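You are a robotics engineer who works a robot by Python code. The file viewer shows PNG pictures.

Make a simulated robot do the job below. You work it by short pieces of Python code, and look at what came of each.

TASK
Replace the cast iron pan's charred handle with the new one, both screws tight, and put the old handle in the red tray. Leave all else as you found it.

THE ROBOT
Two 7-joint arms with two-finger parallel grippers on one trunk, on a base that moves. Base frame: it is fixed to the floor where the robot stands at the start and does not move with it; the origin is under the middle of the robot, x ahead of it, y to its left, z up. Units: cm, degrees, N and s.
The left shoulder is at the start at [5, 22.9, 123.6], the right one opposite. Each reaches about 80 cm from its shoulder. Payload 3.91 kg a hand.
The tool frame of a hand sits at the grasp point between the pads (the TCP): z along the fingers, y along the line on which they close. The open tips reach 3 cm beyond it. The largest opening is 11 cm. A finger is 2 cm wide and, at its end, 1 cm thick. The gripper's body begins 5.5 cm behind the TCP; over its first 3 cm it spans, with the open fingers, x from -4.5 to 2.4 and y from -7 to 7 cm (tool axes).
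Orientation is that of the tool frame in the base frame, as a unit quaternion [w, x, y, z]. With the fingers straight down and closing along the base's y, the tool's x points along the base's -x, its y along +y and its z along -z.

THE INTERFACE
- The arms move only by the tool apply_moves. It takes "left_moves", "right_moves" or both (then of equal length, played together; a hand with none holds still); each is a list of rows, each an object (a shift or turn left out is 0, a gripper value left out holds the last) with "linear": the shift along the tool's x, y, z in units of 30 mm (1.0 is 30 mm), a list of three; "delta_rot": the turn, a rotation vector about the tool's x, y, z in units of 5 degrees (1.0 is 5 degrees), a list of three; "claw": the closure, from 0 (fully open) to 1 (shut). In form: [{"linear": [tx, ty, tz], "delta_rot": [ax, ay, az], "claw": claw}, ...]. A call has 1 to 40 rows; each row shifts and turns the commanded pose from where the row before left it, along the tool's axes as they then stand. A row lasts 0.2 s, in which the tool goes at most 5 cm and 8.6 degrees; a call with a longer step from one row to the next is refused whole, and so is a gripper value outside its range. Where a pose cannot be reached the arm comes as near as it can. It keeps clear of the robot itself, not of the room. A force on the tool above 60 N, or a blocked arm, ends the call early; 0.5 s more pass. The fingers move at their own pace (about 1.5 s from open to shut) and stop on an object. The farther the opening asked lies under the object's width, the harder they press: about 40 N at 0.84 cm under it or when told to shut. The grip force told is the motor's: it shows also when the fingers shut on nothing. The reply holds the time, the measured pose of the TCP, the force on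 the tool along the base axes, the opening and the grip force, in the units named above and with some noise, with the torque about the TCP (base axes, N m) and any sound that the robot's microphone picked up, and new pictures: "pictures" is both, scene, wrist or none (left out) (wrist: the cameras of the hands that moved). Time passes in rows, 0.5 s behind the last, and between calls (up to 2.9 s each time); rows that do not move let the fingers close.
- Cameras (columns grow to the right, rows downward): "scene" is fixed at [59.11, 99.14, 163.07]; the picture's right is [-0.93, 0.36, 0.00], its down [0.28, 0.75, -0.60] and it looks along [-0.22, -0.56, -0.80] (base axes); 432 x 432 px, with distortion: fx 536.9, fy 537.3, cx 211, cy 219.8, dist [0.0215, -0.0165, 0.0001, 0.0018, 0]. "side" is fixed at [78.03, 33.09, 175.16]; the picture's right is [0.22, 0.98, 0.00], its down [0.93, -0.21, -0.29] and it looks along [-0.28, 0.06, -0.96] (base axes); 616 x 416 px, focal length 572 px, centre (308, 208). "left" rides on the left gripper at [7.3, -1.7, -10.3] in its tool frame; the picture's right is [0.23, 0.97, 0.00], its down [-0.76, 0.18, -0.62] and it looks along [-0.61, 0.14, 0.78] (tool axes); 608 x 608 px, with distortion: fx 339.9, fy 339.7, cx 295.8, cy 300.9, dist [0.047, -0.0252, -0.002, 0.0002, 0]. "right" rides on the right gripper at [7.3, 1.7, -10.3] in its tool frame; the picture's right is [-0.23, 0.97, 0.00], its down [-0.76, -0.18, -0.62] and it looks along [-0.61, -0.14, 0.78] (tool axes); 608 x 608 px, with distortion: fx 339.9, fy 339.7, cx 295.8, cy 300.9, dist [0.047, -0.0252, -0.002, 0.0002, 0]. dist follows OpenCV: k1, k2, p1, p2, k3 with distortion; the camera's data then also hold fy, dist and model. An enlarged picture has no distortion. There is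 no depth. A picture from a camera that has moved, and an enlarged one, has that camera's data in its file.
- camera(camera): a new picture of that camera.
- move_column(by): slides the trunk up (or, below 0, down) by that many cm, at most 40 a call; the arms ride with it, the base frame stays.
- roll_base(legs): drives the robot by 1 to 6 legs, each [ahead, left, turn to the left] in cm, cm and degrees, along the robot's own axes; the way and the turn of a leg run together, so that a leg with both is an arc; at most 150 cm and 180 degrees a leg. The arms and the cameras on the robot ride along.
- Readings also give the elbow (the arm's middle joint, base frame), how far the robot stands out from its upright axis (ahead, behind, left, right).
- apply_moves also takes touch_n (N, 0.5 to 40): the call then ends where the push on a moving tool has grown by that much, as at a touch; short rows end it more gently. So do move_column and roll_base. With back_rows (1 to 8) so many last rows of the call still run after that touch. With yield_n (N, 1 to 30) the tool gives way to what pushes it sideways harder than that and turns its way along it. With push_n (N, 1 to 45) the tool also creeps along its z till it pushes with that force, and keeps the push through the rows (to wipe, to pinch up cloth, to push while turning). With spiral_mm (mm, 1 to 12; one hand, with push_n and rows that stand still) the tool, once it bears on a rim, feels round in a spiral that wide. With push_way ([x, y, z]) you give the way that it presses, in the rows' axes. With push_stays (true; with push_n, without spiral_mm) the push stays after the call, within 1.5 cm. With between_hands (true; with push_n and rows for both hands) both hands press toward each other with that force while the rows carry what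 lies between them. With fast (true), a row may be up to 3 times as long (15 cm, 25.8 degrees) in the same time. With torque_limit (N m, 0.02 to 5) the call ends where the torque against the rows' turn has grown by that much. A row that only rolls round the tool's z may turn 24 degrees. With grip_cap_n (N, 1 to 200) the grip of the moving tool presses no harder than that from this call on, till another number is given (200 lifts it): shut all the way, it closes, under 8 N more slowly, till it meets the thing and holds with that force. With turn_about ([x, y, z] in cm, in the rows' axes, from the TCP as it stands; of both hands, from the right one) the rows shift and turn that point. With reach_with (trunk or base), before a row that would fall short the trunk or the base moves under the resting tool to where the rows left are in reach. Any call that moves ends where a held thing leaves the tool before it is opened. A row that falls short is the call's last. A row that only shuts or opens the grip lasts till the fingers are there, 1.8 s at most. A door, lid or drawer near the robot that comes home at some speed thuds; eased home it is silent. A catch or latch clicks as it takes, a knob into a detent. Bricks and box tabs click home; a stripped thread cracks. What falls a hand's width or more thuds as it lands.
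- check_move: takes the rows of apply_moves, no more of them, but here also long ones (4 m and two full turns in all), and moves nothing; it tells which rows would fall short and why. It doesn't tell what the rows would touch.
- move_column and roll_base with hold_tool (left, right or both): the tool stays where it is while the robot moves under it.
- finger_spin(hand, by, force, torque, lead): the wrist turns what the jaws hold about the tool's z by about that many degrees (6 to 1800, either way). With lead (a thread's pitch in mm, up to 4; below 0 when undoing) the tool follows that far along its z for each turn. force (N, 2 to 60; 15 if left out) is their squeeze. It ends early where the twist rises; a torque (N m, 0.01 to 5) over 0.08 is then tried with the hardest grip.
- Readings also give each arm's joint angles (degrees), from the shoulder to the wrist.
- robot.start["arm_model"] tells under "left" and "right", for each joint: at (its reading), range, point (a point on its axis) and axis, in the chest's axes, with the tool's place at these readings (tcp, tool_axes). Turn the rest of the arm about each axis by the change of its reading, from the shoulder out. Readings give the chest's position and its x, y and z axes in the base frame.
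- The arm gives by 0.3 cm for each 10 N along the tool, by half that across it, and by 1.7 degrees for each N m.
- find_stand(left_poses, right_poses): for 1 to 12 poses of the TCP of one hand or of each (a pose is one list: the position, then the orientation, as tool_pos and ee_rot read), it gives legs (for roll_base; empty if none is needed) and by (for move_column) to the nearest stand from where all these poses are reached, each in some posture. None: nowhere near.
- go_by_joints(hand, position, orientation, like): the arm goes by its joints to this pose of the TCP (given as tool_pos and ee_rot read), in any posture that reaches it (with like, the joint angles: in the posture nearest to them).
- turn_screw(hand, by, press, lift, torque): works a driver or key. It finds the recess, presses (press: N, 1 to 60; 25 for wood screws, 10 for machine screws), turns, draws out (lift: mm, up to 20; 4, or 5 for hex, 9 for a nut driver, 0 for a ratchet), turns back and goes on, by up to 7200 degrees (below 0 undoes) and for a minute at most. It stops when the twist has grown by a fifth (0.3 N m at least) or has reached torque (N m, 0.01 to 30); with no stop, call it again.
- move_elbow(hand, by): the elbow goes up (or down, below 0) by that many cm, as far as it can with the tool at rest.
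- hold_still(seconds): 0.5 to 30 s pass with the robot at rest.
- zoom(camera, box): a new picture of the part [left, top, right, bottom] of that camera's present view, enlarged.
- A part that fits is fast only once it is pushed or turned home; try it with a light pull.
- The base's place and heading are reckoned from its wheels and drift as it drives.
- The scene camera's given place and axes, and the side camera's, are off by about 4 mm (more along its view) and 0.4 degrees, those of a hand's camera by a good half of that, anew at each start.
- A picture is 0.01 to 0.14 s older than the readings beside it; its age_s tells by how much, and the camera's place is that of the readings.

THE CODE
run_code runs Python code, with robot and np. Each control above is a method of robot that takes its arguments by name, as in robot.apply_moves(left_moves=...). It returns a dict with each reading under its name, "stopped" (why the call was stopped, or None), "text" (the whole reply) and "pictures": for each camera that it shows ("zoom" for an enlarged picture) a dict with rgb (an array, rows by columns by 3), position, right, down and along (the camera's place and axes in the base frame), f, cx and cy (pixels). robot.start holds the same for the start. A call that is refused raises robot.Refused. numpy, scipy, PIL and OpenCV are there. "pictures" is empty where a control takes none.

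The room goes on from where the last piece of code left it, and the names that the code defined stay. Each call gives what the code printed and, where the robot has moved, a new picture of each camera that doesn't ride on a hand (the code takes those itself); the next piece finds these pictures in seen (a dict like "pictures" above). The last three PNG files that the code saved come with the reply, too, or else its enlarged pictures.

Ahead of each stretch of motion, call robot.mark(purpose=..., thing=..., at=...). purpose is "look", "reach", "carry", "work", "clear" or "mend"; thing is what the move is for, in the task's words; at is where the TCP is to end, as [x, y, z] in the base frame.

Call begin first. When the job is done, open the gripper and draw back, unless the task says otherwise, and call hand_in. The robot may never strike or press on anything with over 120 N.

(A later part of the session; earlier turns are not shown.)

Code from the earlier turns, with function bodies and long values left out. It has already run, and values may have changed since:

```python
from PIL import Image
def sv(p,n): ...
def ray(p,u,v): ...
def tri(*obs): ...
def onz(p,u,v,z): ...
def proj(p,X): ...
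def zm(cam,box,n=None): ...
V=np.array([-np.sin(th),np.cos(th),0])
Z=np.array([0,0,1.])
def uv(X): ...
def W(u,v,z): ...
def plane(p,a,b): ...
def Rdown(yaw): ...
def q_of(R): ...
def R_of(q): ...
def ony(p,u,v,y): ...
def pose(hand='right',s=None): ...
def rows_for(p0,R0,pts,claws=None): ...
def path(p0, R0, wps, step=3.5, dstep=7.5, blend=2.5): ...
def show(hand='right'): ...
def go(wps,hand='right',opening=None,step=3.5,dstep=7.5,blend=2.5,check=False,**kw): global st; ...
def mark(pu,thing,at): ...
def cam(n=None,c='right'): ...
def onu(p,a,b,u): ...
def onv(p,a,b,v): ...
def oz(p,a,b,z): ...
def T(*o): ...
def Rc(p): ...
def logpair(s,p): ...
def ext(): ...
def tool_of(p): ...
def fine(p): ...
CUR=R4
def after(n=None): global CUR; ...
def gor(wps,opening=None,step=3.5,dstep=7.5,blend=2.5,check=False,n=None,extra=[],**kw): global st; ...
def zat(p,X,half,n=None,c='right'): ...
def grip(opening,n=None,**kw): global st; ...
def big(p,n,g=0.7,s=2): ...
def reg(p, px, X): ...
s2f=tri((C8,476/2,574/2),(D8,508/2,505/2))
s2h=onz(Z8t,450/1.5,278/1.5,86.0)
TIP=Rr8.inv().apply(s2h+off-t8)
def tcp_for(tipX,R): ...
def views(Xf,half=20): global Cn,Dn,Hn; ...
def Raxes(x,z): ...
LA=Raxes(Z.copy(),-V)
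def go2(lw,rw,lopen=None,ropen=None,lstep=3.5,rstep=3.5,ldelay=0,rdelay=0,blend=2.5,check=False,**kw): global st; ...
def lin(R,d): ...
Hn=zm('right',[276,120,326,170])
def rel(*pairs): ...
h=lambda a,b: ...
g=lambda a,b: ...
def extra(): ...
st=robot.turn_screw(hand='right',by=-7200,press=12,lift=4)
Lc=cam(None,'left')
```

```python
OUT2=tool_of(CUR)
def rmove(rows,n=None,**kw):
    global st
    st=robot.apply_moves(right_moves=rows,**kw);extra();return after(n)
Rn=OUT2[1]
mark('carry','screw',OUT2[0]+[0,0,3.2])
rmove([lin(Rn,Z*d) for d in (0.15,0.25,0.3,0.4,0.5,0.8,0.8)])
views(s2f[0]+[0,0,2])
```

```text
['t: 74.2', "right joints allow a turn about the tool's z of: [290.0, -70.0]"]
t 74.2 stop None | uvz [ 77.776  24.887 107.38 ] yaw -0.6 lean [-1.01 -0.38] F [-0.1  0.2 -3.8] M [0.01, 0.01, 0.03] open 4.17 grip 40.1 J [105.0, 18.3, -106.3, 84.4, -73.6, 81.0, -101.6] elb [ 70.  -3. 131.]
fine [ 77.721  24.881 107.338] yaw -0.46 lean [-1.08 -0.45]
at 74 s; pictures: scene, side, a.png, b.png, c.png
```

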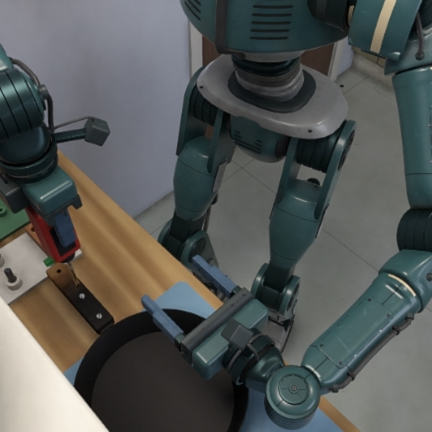

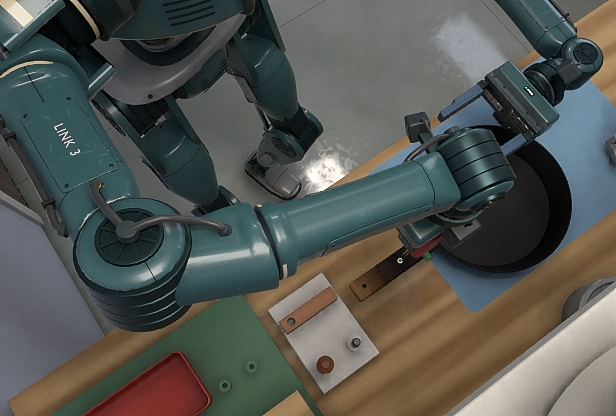

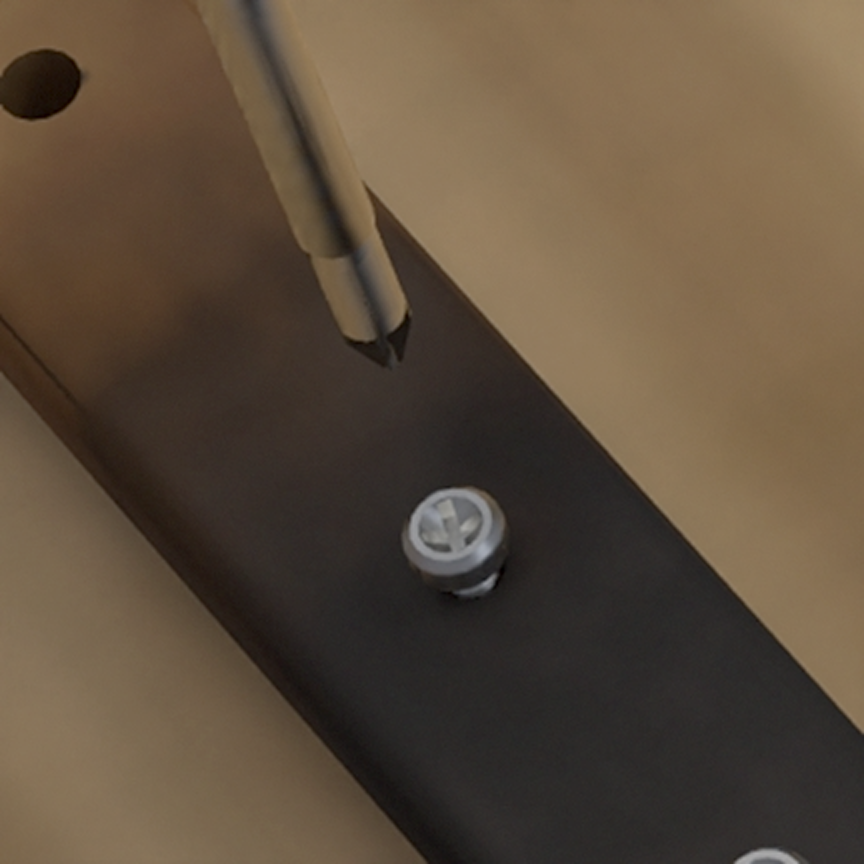

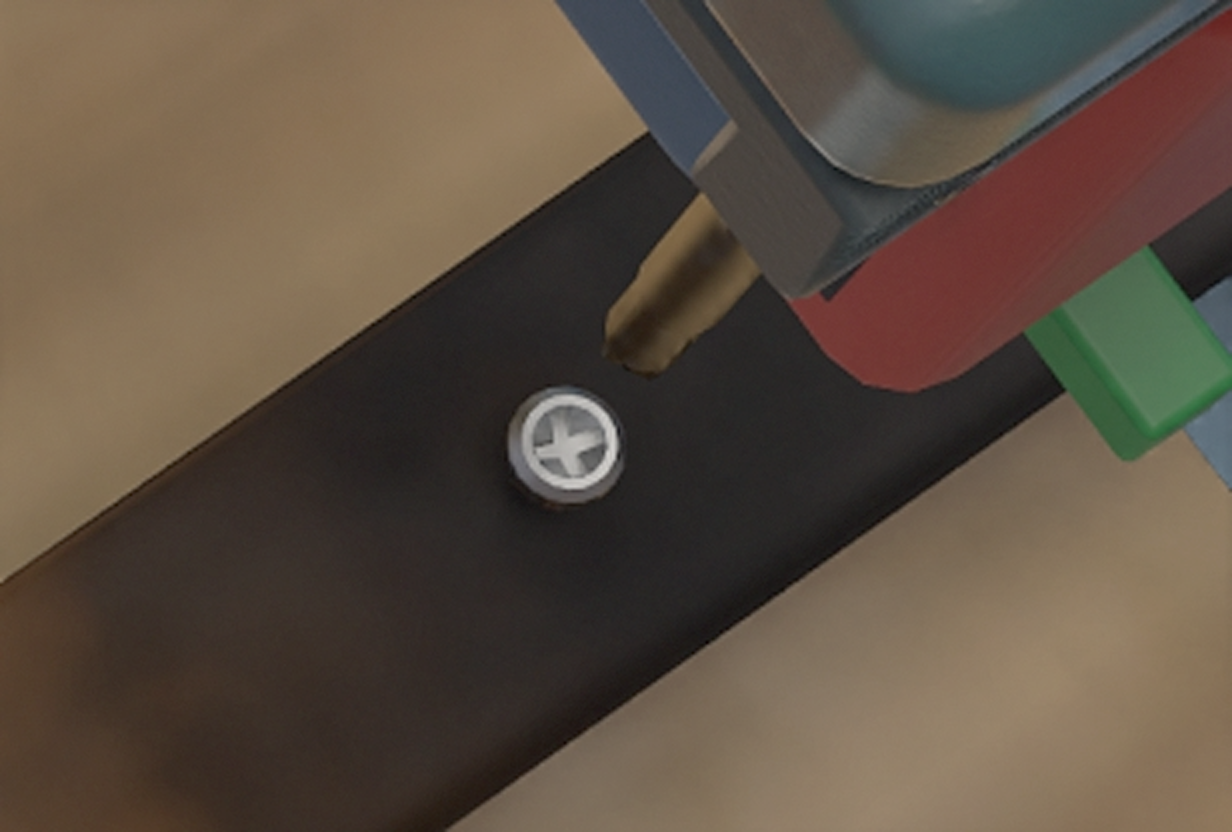

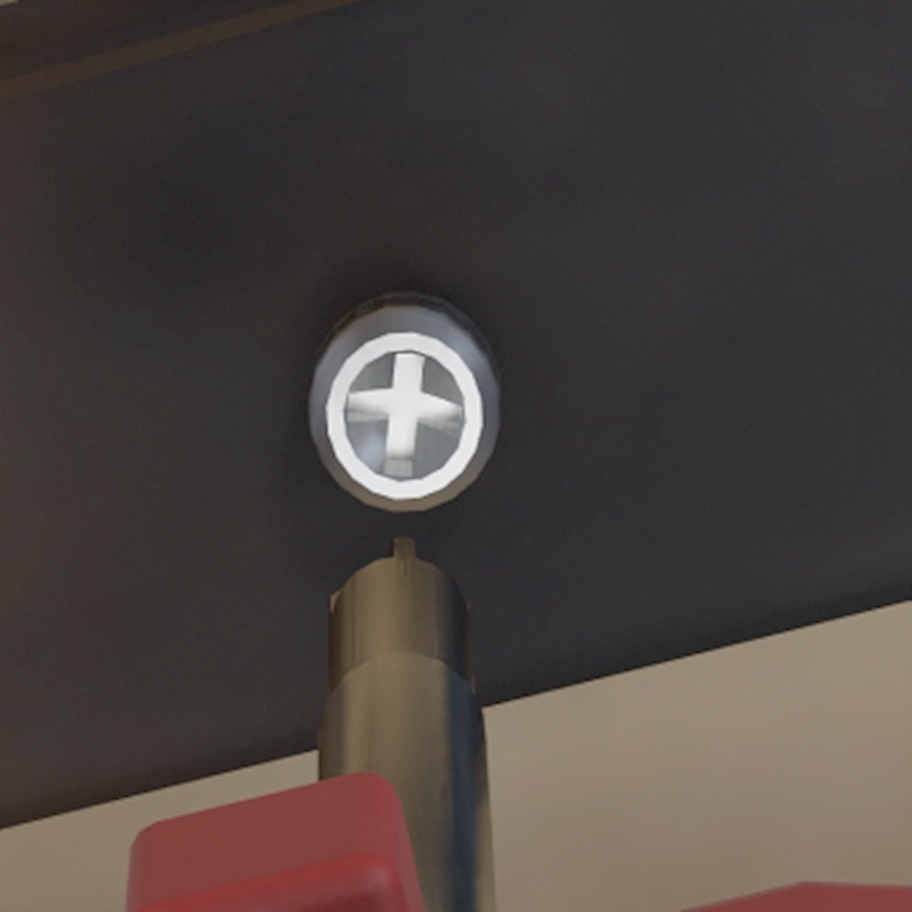

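```python
o1=rel((Cn,h(451,523),h(391,367),s2f[0]),(Dn,h(571,441),h(628,356),s2f[0]),(Hn,g(405,416),g(400,580),s2h));print(o1)
def aim(o,h_above,R=None,step=1.0,pu='reach',thing='screw'):
    # o: tip minus target in bench axes
    t,Rr=tool_of(cam());R=R or Rdown(0)
    tip=t+Rr.apply(TIP)-W(*o)+Z*h_above;tg=tcp_for(tip,R);mark(pu,thing,tg);return gor([(tg,R)],step=step)
aim(o1[0],0.6,pu='mend')
views(s2f[0]+[0,0,1])
```

```text
(array([-0.014,  0.012,  2.861]), [0.022, 0.036, 0.031])
t 75.4 stop None | uvz [ 77.482  24.747 105.12 ] yaw -0.1 lean [0.13 0.09] F [-0.7  0.6 -3.1] M [-0.02, 0.0, 0.02] open 4.17 grip 39.8 J [103.3, 19.1, -107.5, 86.8, -76.5, 77.9, -100.2] elb [ 70.  -4. 130.]
fine [ 77.415  24.768 105.14 ] yaw 0.14 lean [0.12 0.08]
at 75 s; pictures: scene, side, a.png, b.png, c.png
```

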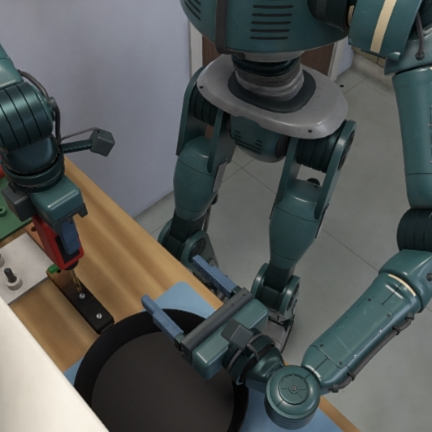

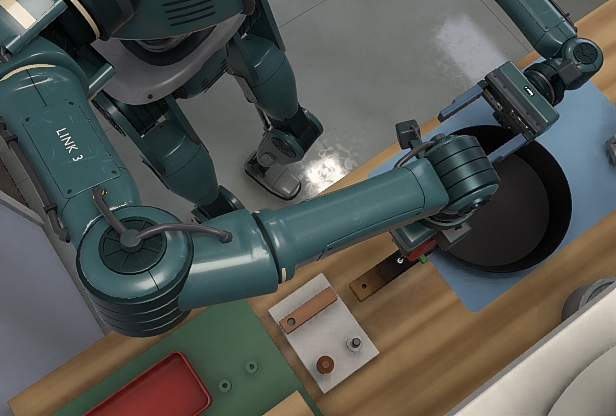

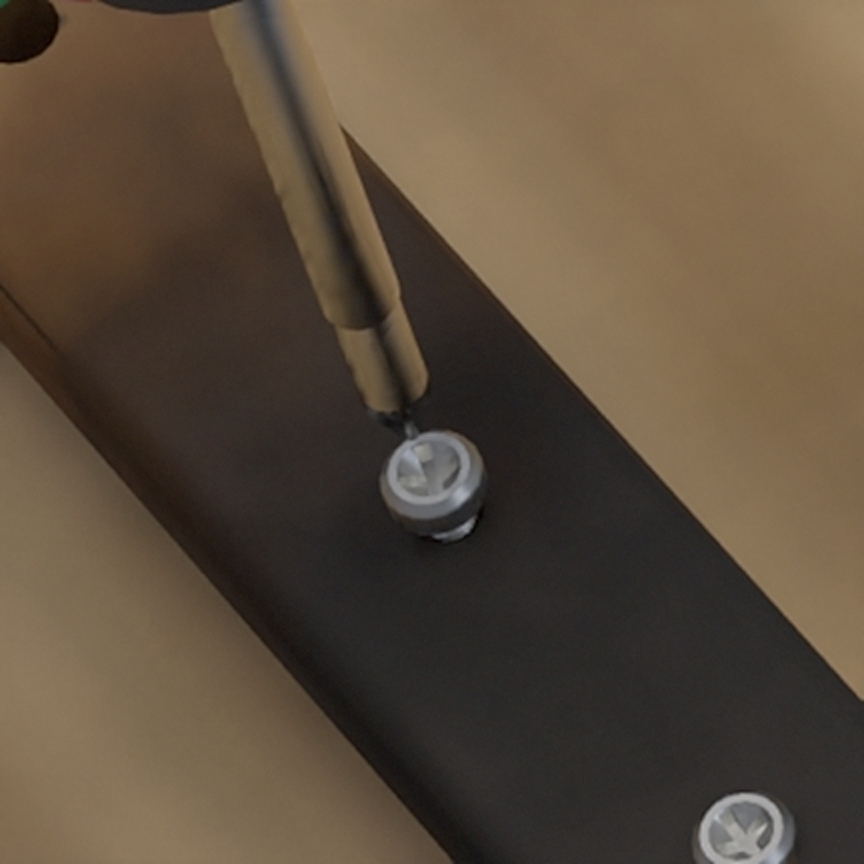

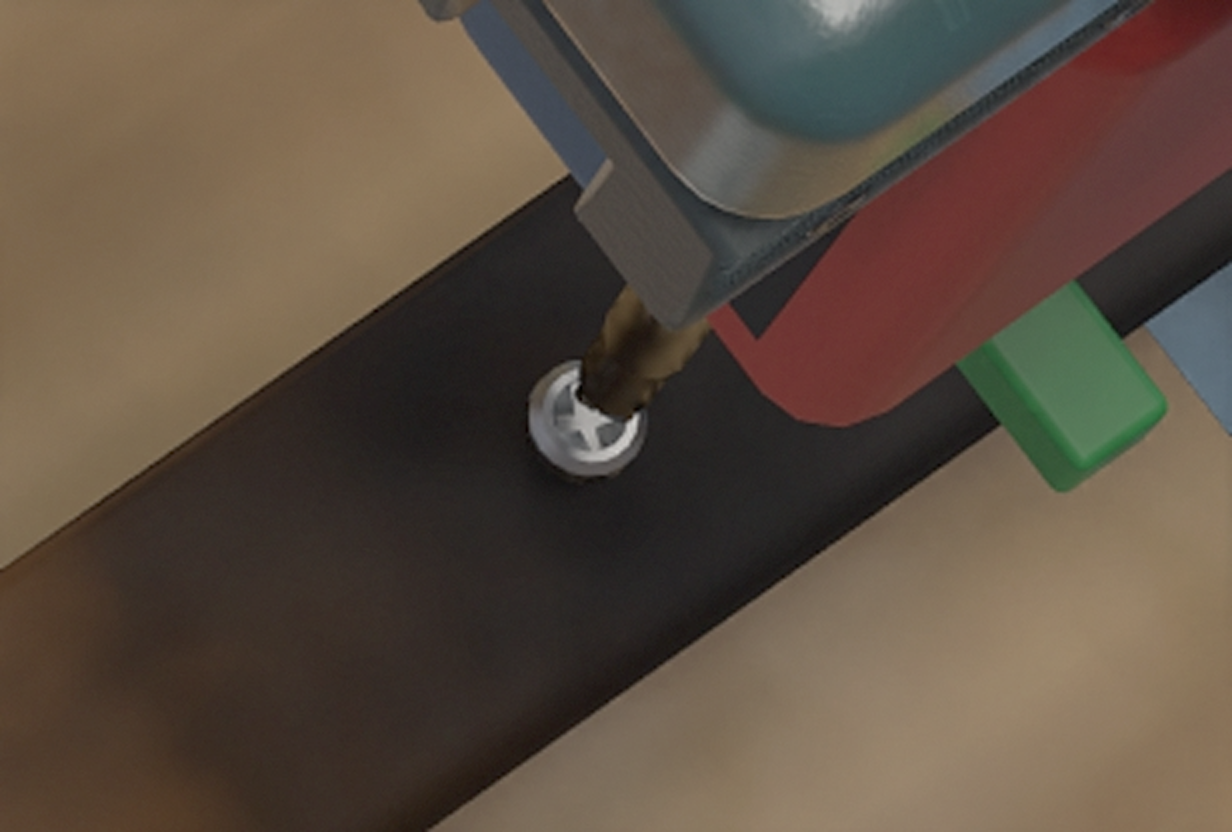

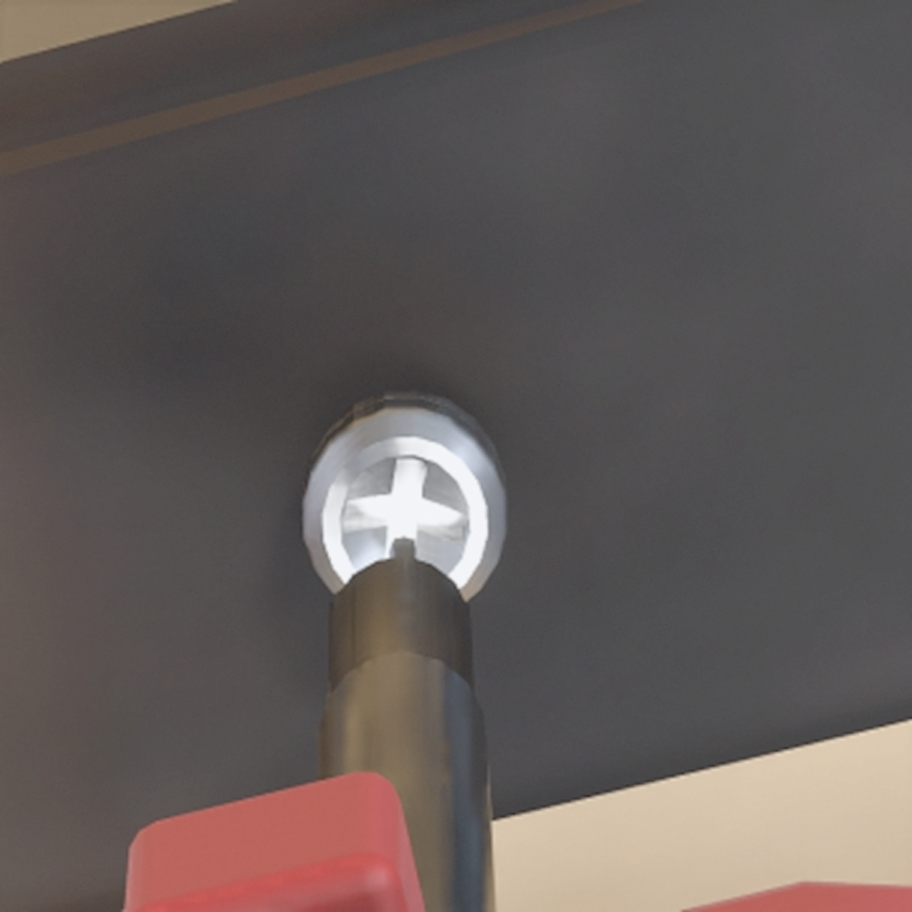

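```python
mark('work','screw',W(77.5,24.75,106.3))
st=robot.turn_screw(hand='right',by=-360,press=5,lift=20);extra()
after();views(s2f[0]+[0,0,1.5])
```

```text
['t: 165.4', 'turned: 0.0', 'stopped: the bit has found no recess']
t 165.4 stop the bit has found no recess | uvz [ 77.932  24.738 104.47 ] yaw -65.7 lean [-0.35  1.29] F [ 0.5  0.8 -3. ] M [0.05, 0.0, 0.05] open 4.17 grip 40.0 J [102.5, 19.5, -107.7, 86.2, -76.5, 76.4, -35.6] elb [ 70.  -4. 130.]
fine [ 77.92   24.701 104.431] yaw -65.53 lean [-0.38  1.26]
at 165 s; pictures: scene, side, a.png, b.png, c.png
```

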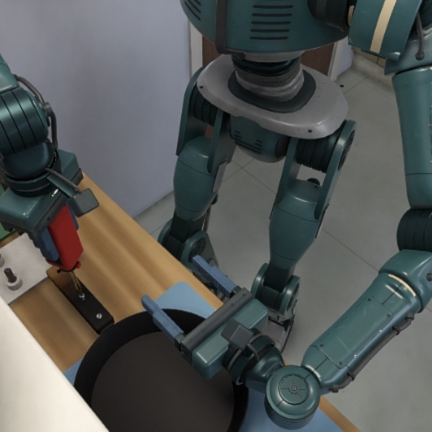

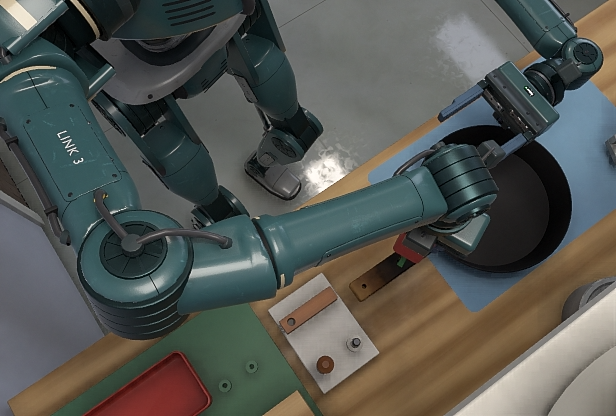

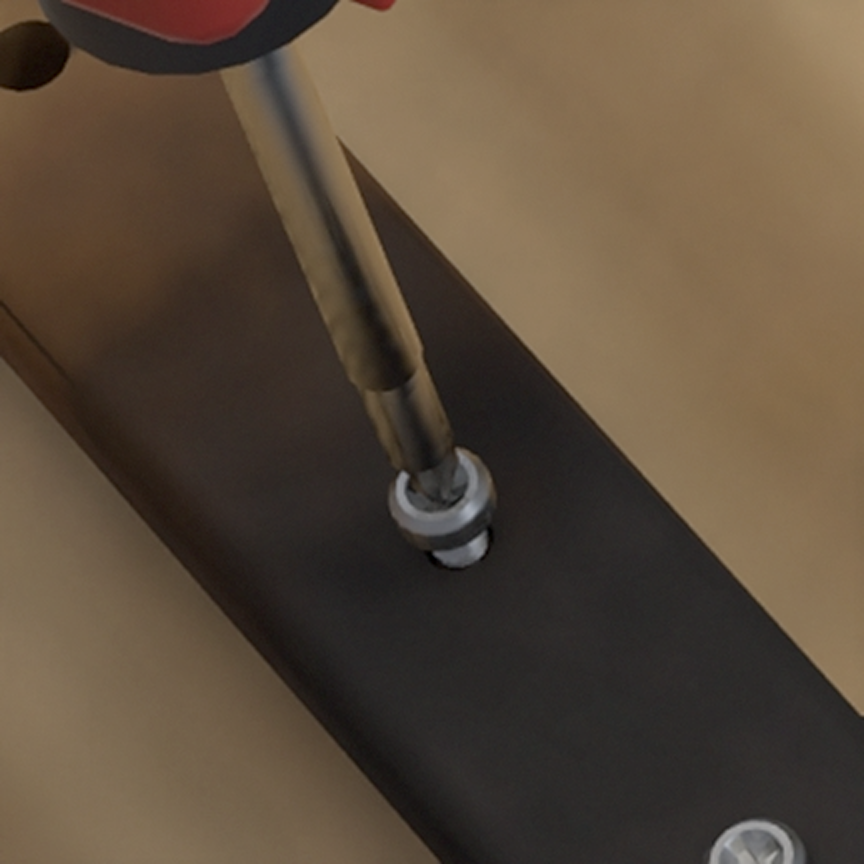

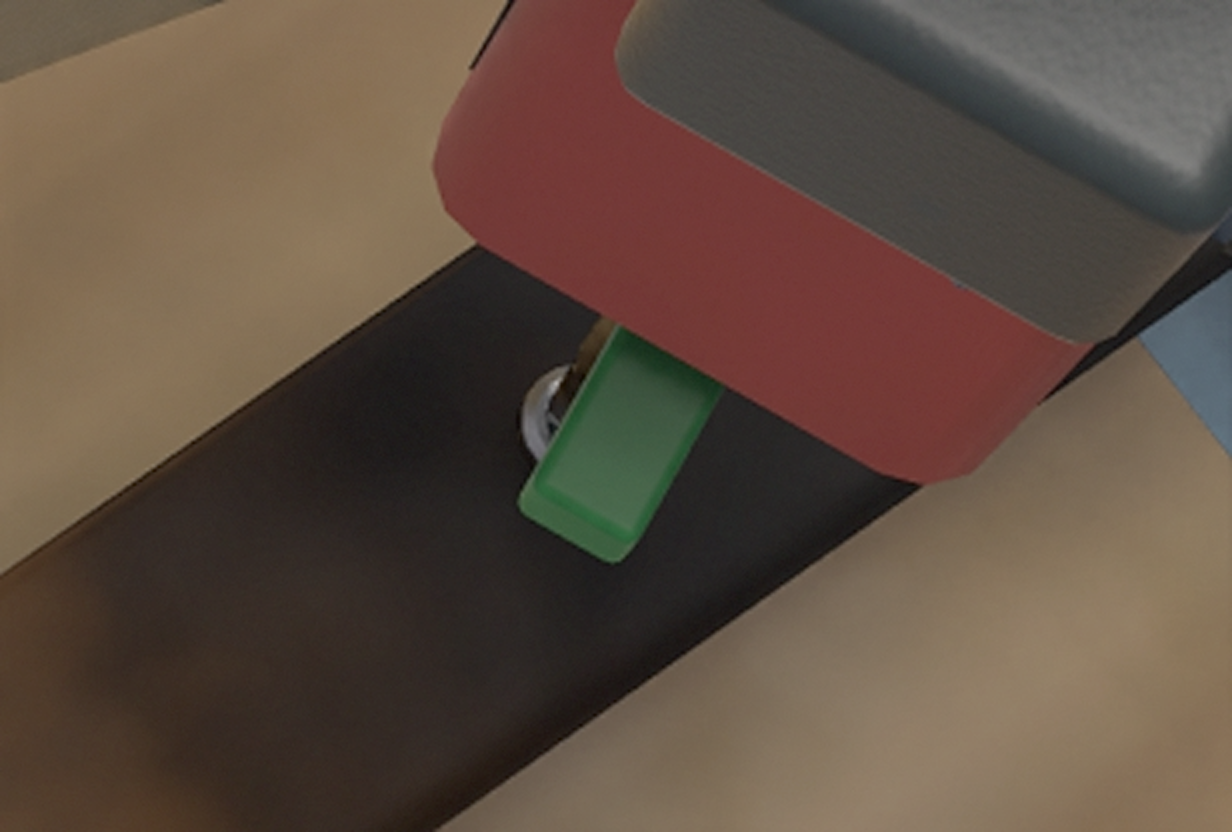

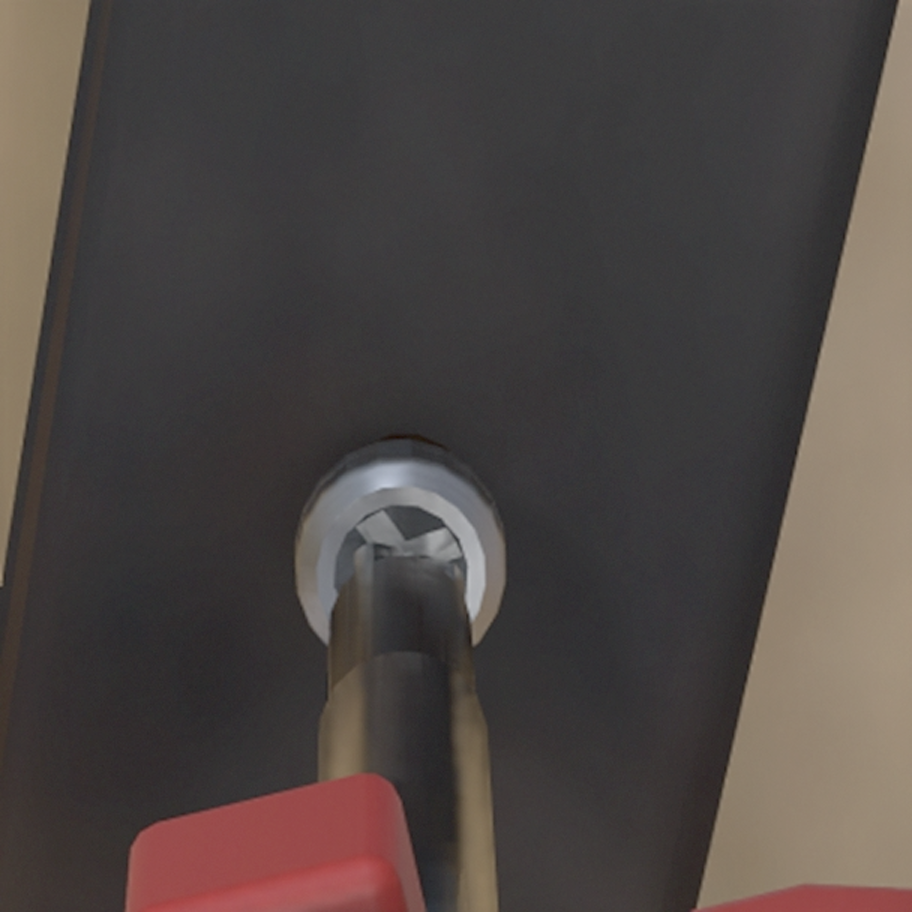

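```python
Lc=cam(None,'left');La1=zat(Lc,W(78.2,25,86.5),25,None,'left');Ca1=Cn
Rn=tool_of(CUR)[1]
mark('mend','screw',tool_of(CUR)[0]+Z*0.35)
rmove([lin(Rn,Z*0.07)]*5)
views(s2f[0]+[0,0,1.5])
La2=zat(Lc,W(78.2,25,86.5),25,None,'left')
Image.fromarray(np.hstack([(255*(p['rgb']/255.)**0.7).astype(np.uint8) for p in (La1,La2)])).save('b.png')
```

```text
['t: 166.9', "right joints allow a turn about the tool's z of: [220.0, -130.0]"]
t 166.9 stop None | uvz [ 77.796  24.803 104.96 ] yaw -65.7 lean [-0.35  1.29] F [ 0.4  0.2 -2.7] M [-0.04, -0.02, -0.02] open 4.17 grip 40.1 J [102.9, 19.6, -107.5, 86.3, -76.2, 76.9, -35.5] elb [ 70.  -4. 130.]
fine [ 77.867  24.627 104.905] yaw -65.71 lean [-0.4   1.25]
at 167 s; pictures: scene, side, a.png, c.png, b.png
```

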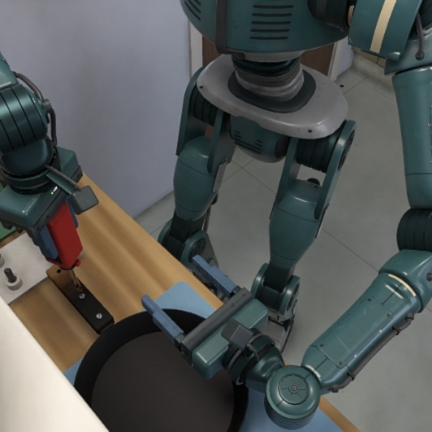

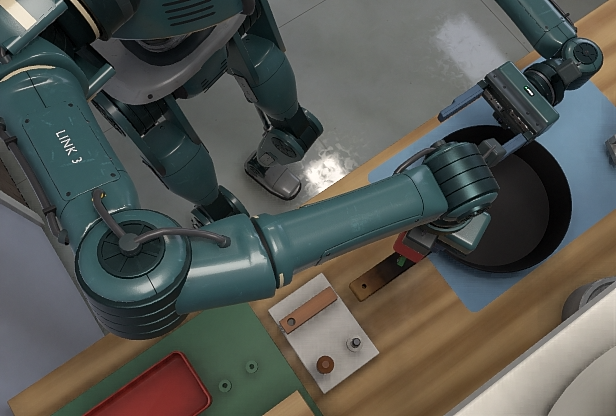

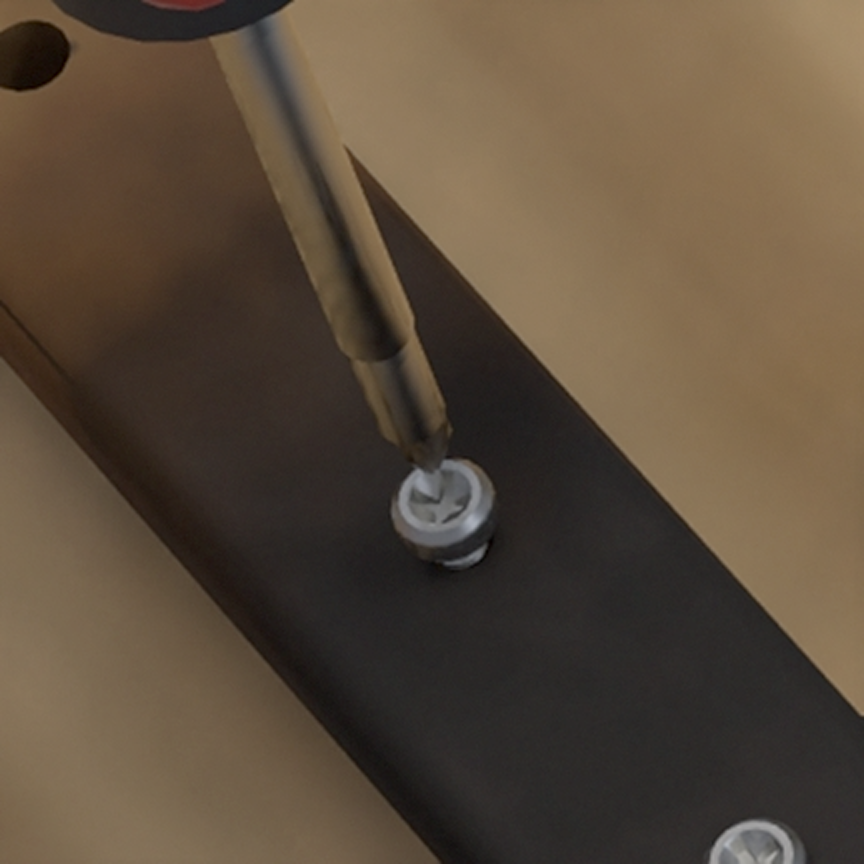

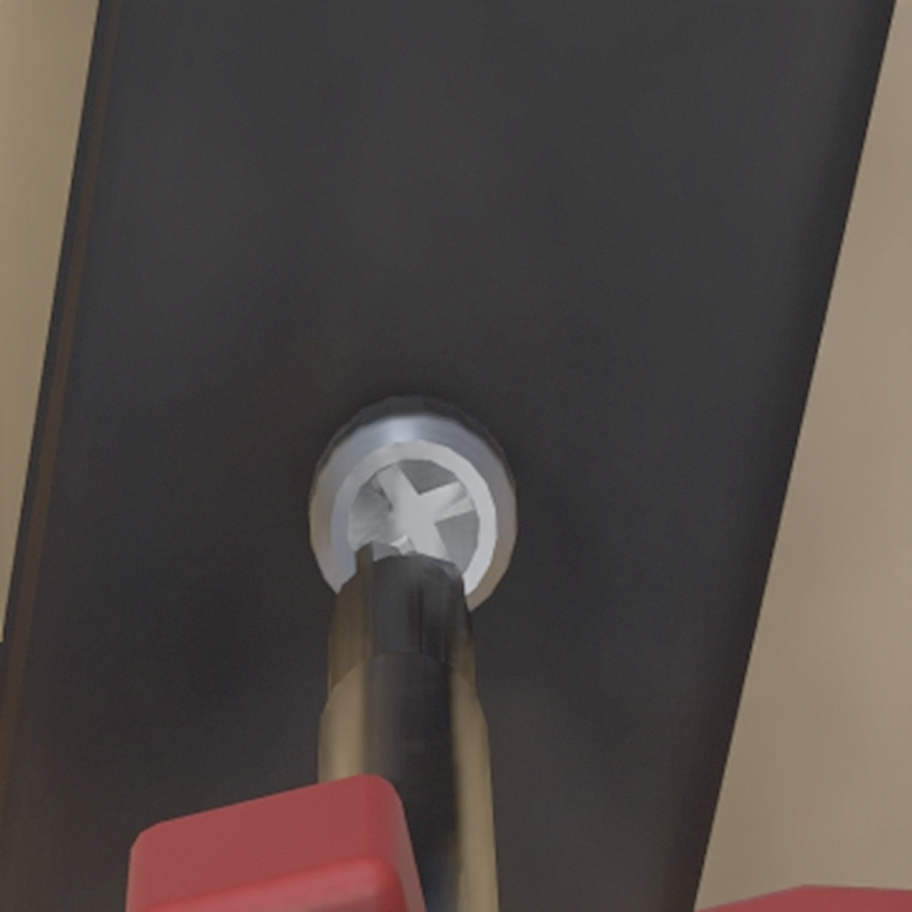

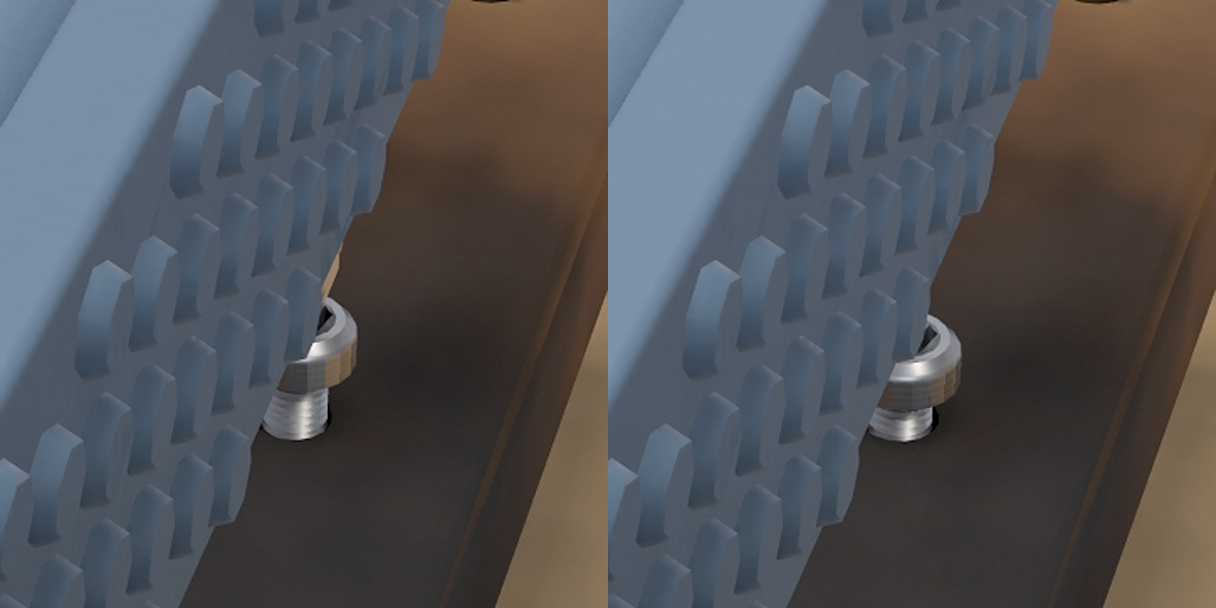

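```python
t,Rr=tool_of(CUR);tip=t+Rr.apply(TIP);Rq=Rdown(-50)
tipT=tip+V*4.62-Z*0.1
mark('reach','screw',tcp_for(tipT,Rq))
gor([(tcp_for(tip+Z*1.0,Rr),Rr),(tcp_for(tipT+Z*1.0,Rq),Rq),(tcp_for(tipT,Rq),Rq)],step=1.3,blend=0.7)
s1f=s2f[0]+V*4.8
views(s1f+[0,0,1])
```

```text
t 168.5 stop None | uvz [ 77.566  29.76  104.86 ] yaw -49.8 lean [0.07 0.09] F [ 0.1 -0.3 -2.7] M [0.02, 0.02, 0.0] open 4.17 grip 40.4 J [100.7, 9.9, -105.4, 76.5, -76.5, 79.5, -50.8] elb [ 70.   1. 129.]
fine [ 77.507  29.79  104.856] yaw -49.76 lean [0.14 0.06]
at 169 s; pictures: scene, side, a.png, b.png, c.png
```

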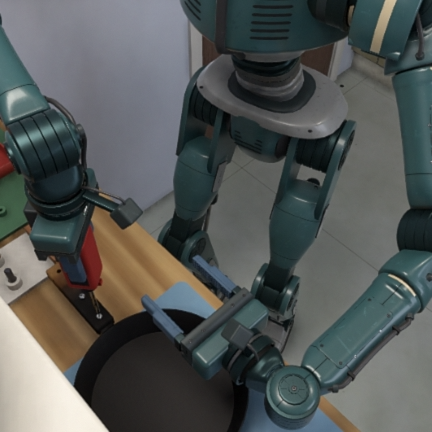

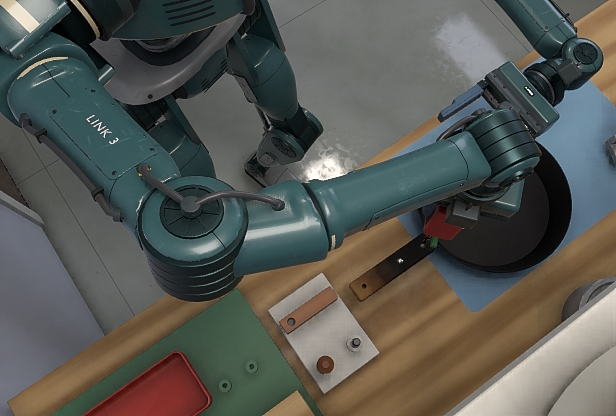

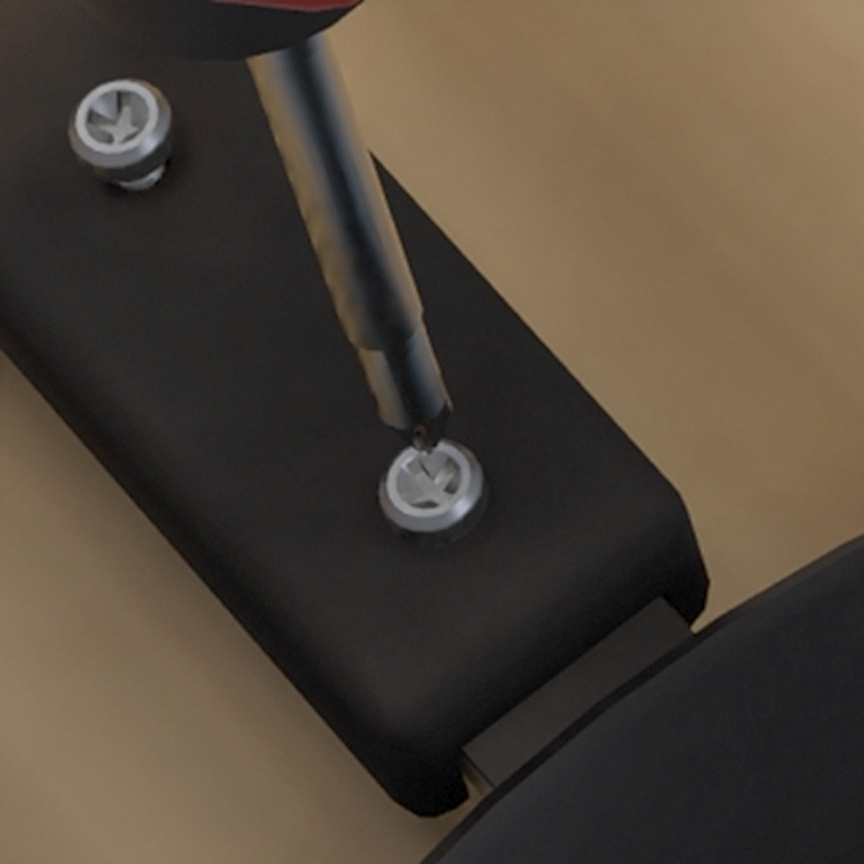

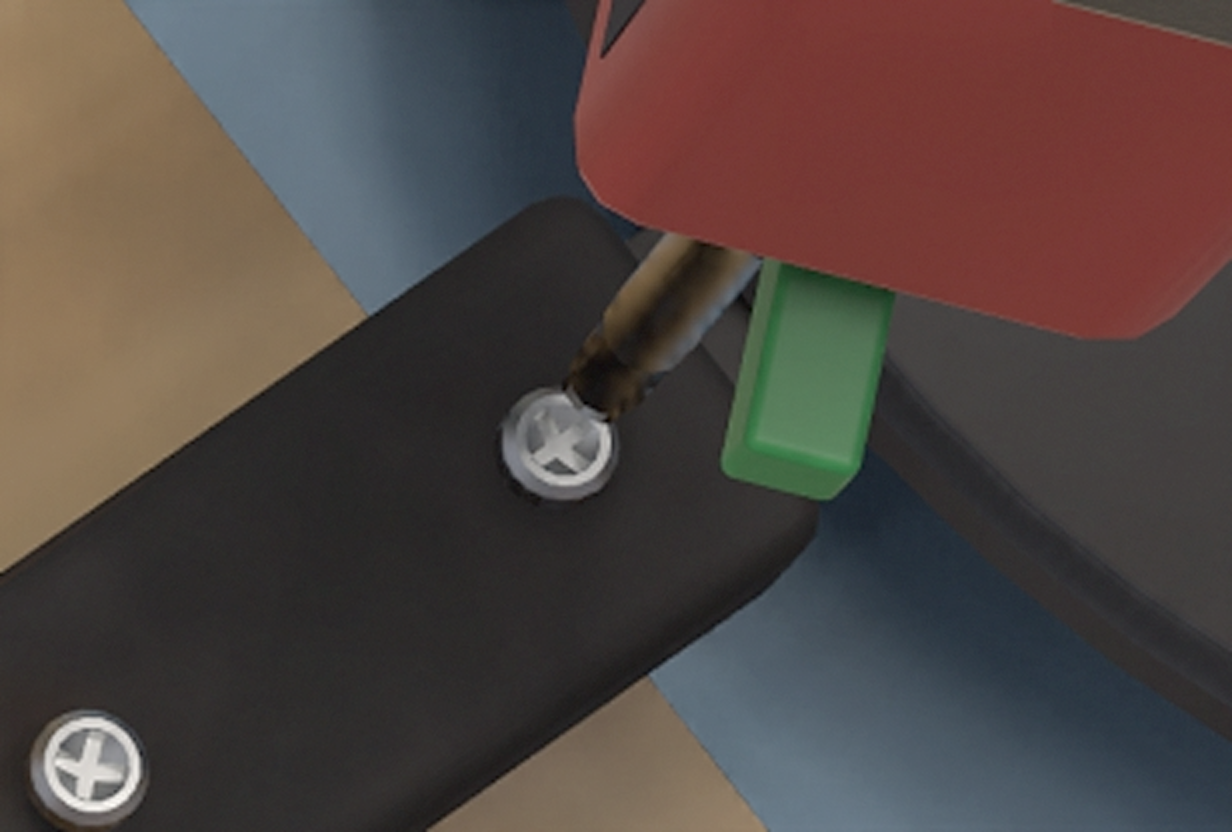

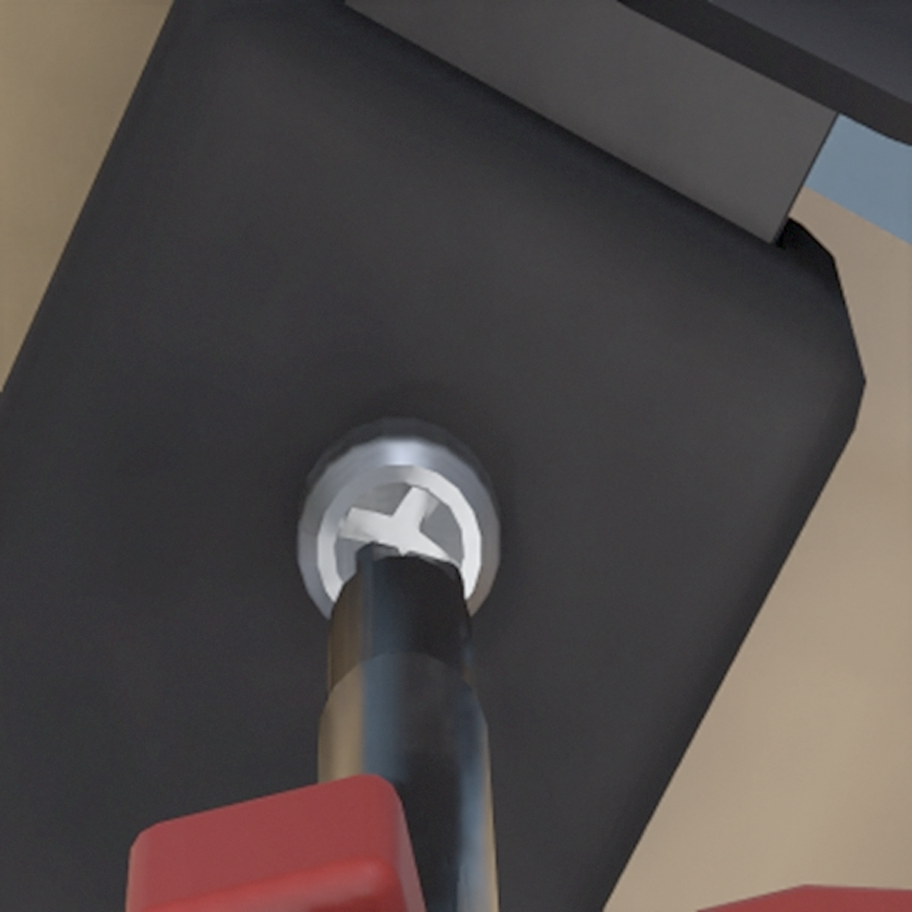

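```python
REF_C=zm('scene',[40,250,140,350]);REF_D=zm('side',[340,222,458,302]);REF_C1,REF_D1=Cn,Dn
mark('work','screw',tool_of(CUR)[0])
st=robot.turn_screw(hand='right',by=-7200,press=12,lift=4);extra()
after();views(s1f+[0,0,1])
```

```text
['t: 243.4', 'heard: click', 'turned: 0.0', 'stopped: the twist has grown']
t 243.4 stop the twist has grown | uvz [ 78.129  29.338 104.26 ] yaw -52.5 lean [-0.95  1.59] F [ 0.  -0.8 -5.6] M [0.04, 0.04, -0.04] open 4.17 grip 40.2 J [98.8, 11.7, -103.9, 76.4, -77.4, 79.0, -49.6] elb [ 70.   0. 128.]
fine [ 78.149  29.393 104.226] yaw -52.55 lean [-0.94  1.64]
at 243 s; pictures: scene, side, a.png, b.png, c.png
```

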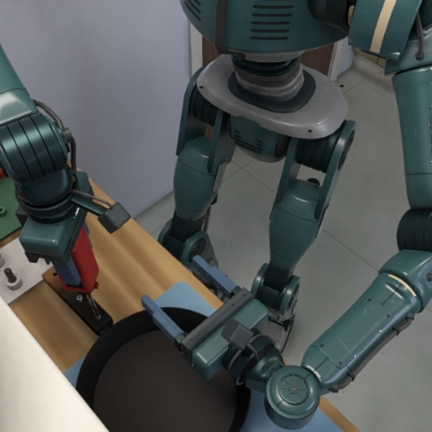

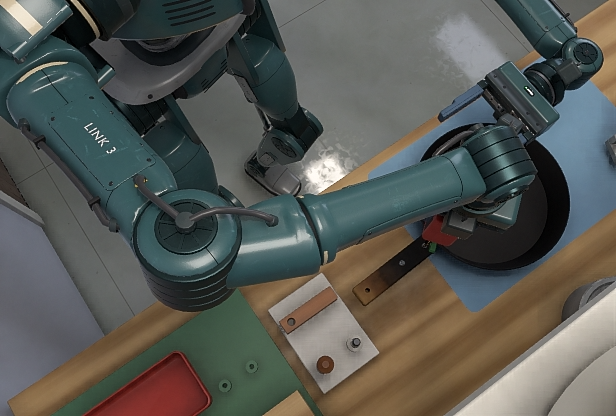

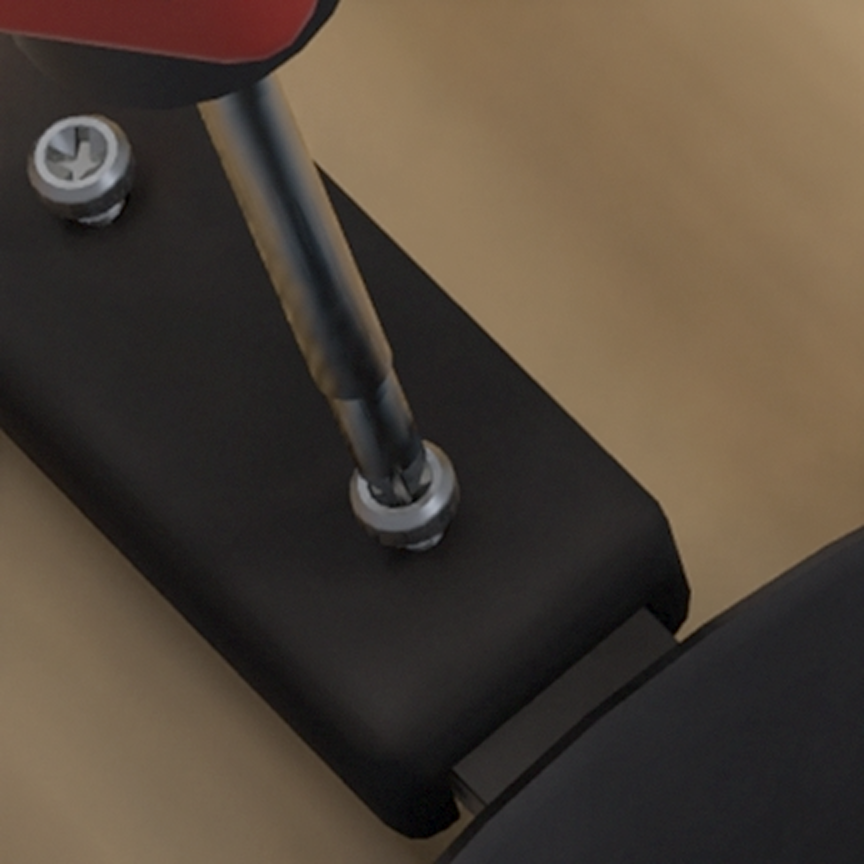

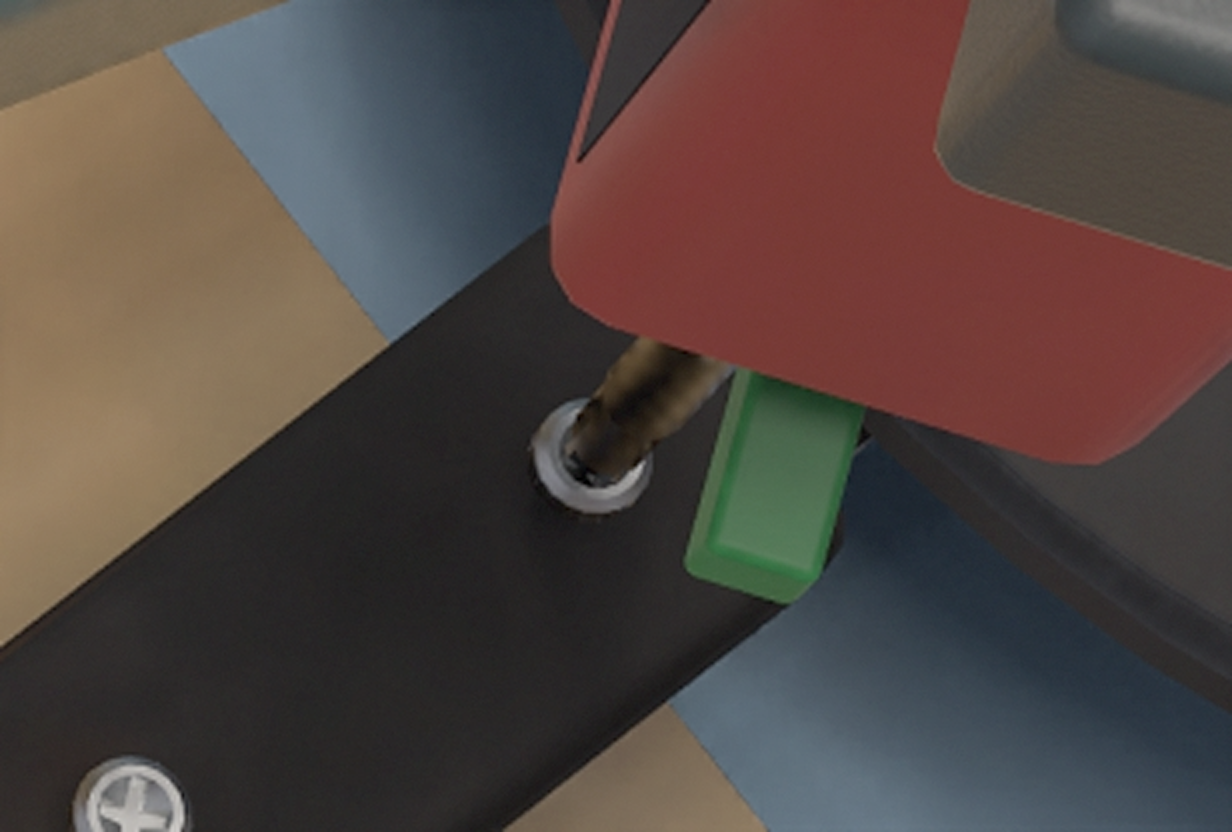

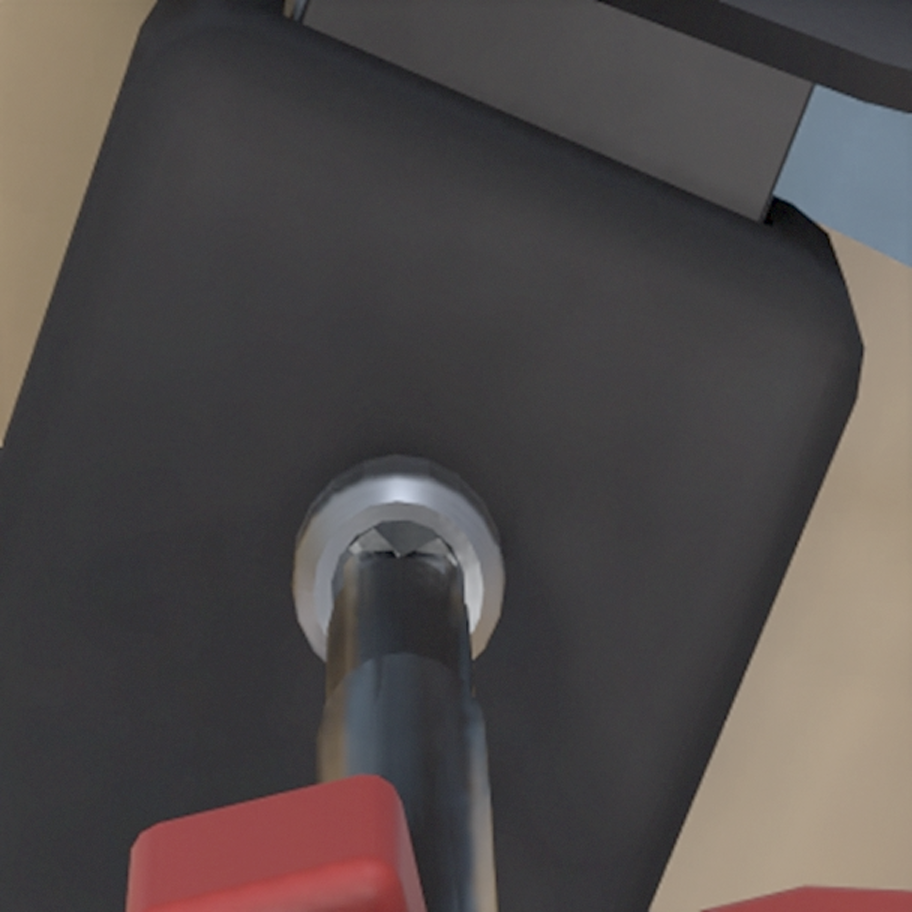

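```python
print(st['text'])
Lc=cam('c.png','left');La1=zat(Lc,W(78.6,27.5,86),45,None,'left');big(La1,'a.png',0.6,1.5)
big(zm('scene',[40,250,140,350]),'b.png',0.6)
```

```text
t: 243.4
left_tool_pos: [49.41, 65.1, 100.0]
left_ee_rot: [0.396, 0.586, -0.396, 0.586]
left_wrist_force: [-0.8, 0.6, -0.3]
left_moment: [0.0, -0.02, 0.01]
left_opening: 8.0
left_grip_force: 0.1
left_joint angles: [36.6, 32.6, -38.1, 68.6, 135.2, -88.6, 86.6]
left_elbow: [14.66, 70.96, 102.93]
right_tool_pos: [61.45, 56.47, 104.26]
right_ee_rot: [-0.015, 0.263, 0.965, 0.006]
right_wrist_force: [0.3, -0.7, -5.6]
right_moment: [0.04, 0.04, -0.04]
right_opening: 4.17
right_grip_force: 40.2
right_joint angles: [98.8, 11.7, -103.9, 76.4, -77.4, 79.0, -49.6]
right_elbow: [65.24, 26.64, 128.15]
trunk travel left (down, up): [-45.6, 4.7]
robot x, y, heading: [20.91, 26.32, 37.4]
stands out: [56.9, 29.5, 45.7, 34.0]
chest position: [20.59, 26.76, 123.67]
chest axes: [[0.7941, 0.6078, -0.0005], [-0.6078, 0.7941, 0.0], [0.0004, 0.0003, 1.0]]
heard: click
turned: 0.0
stopped: the twist has grown
at 243 s; pictures: c.png, a.png, b.png
```

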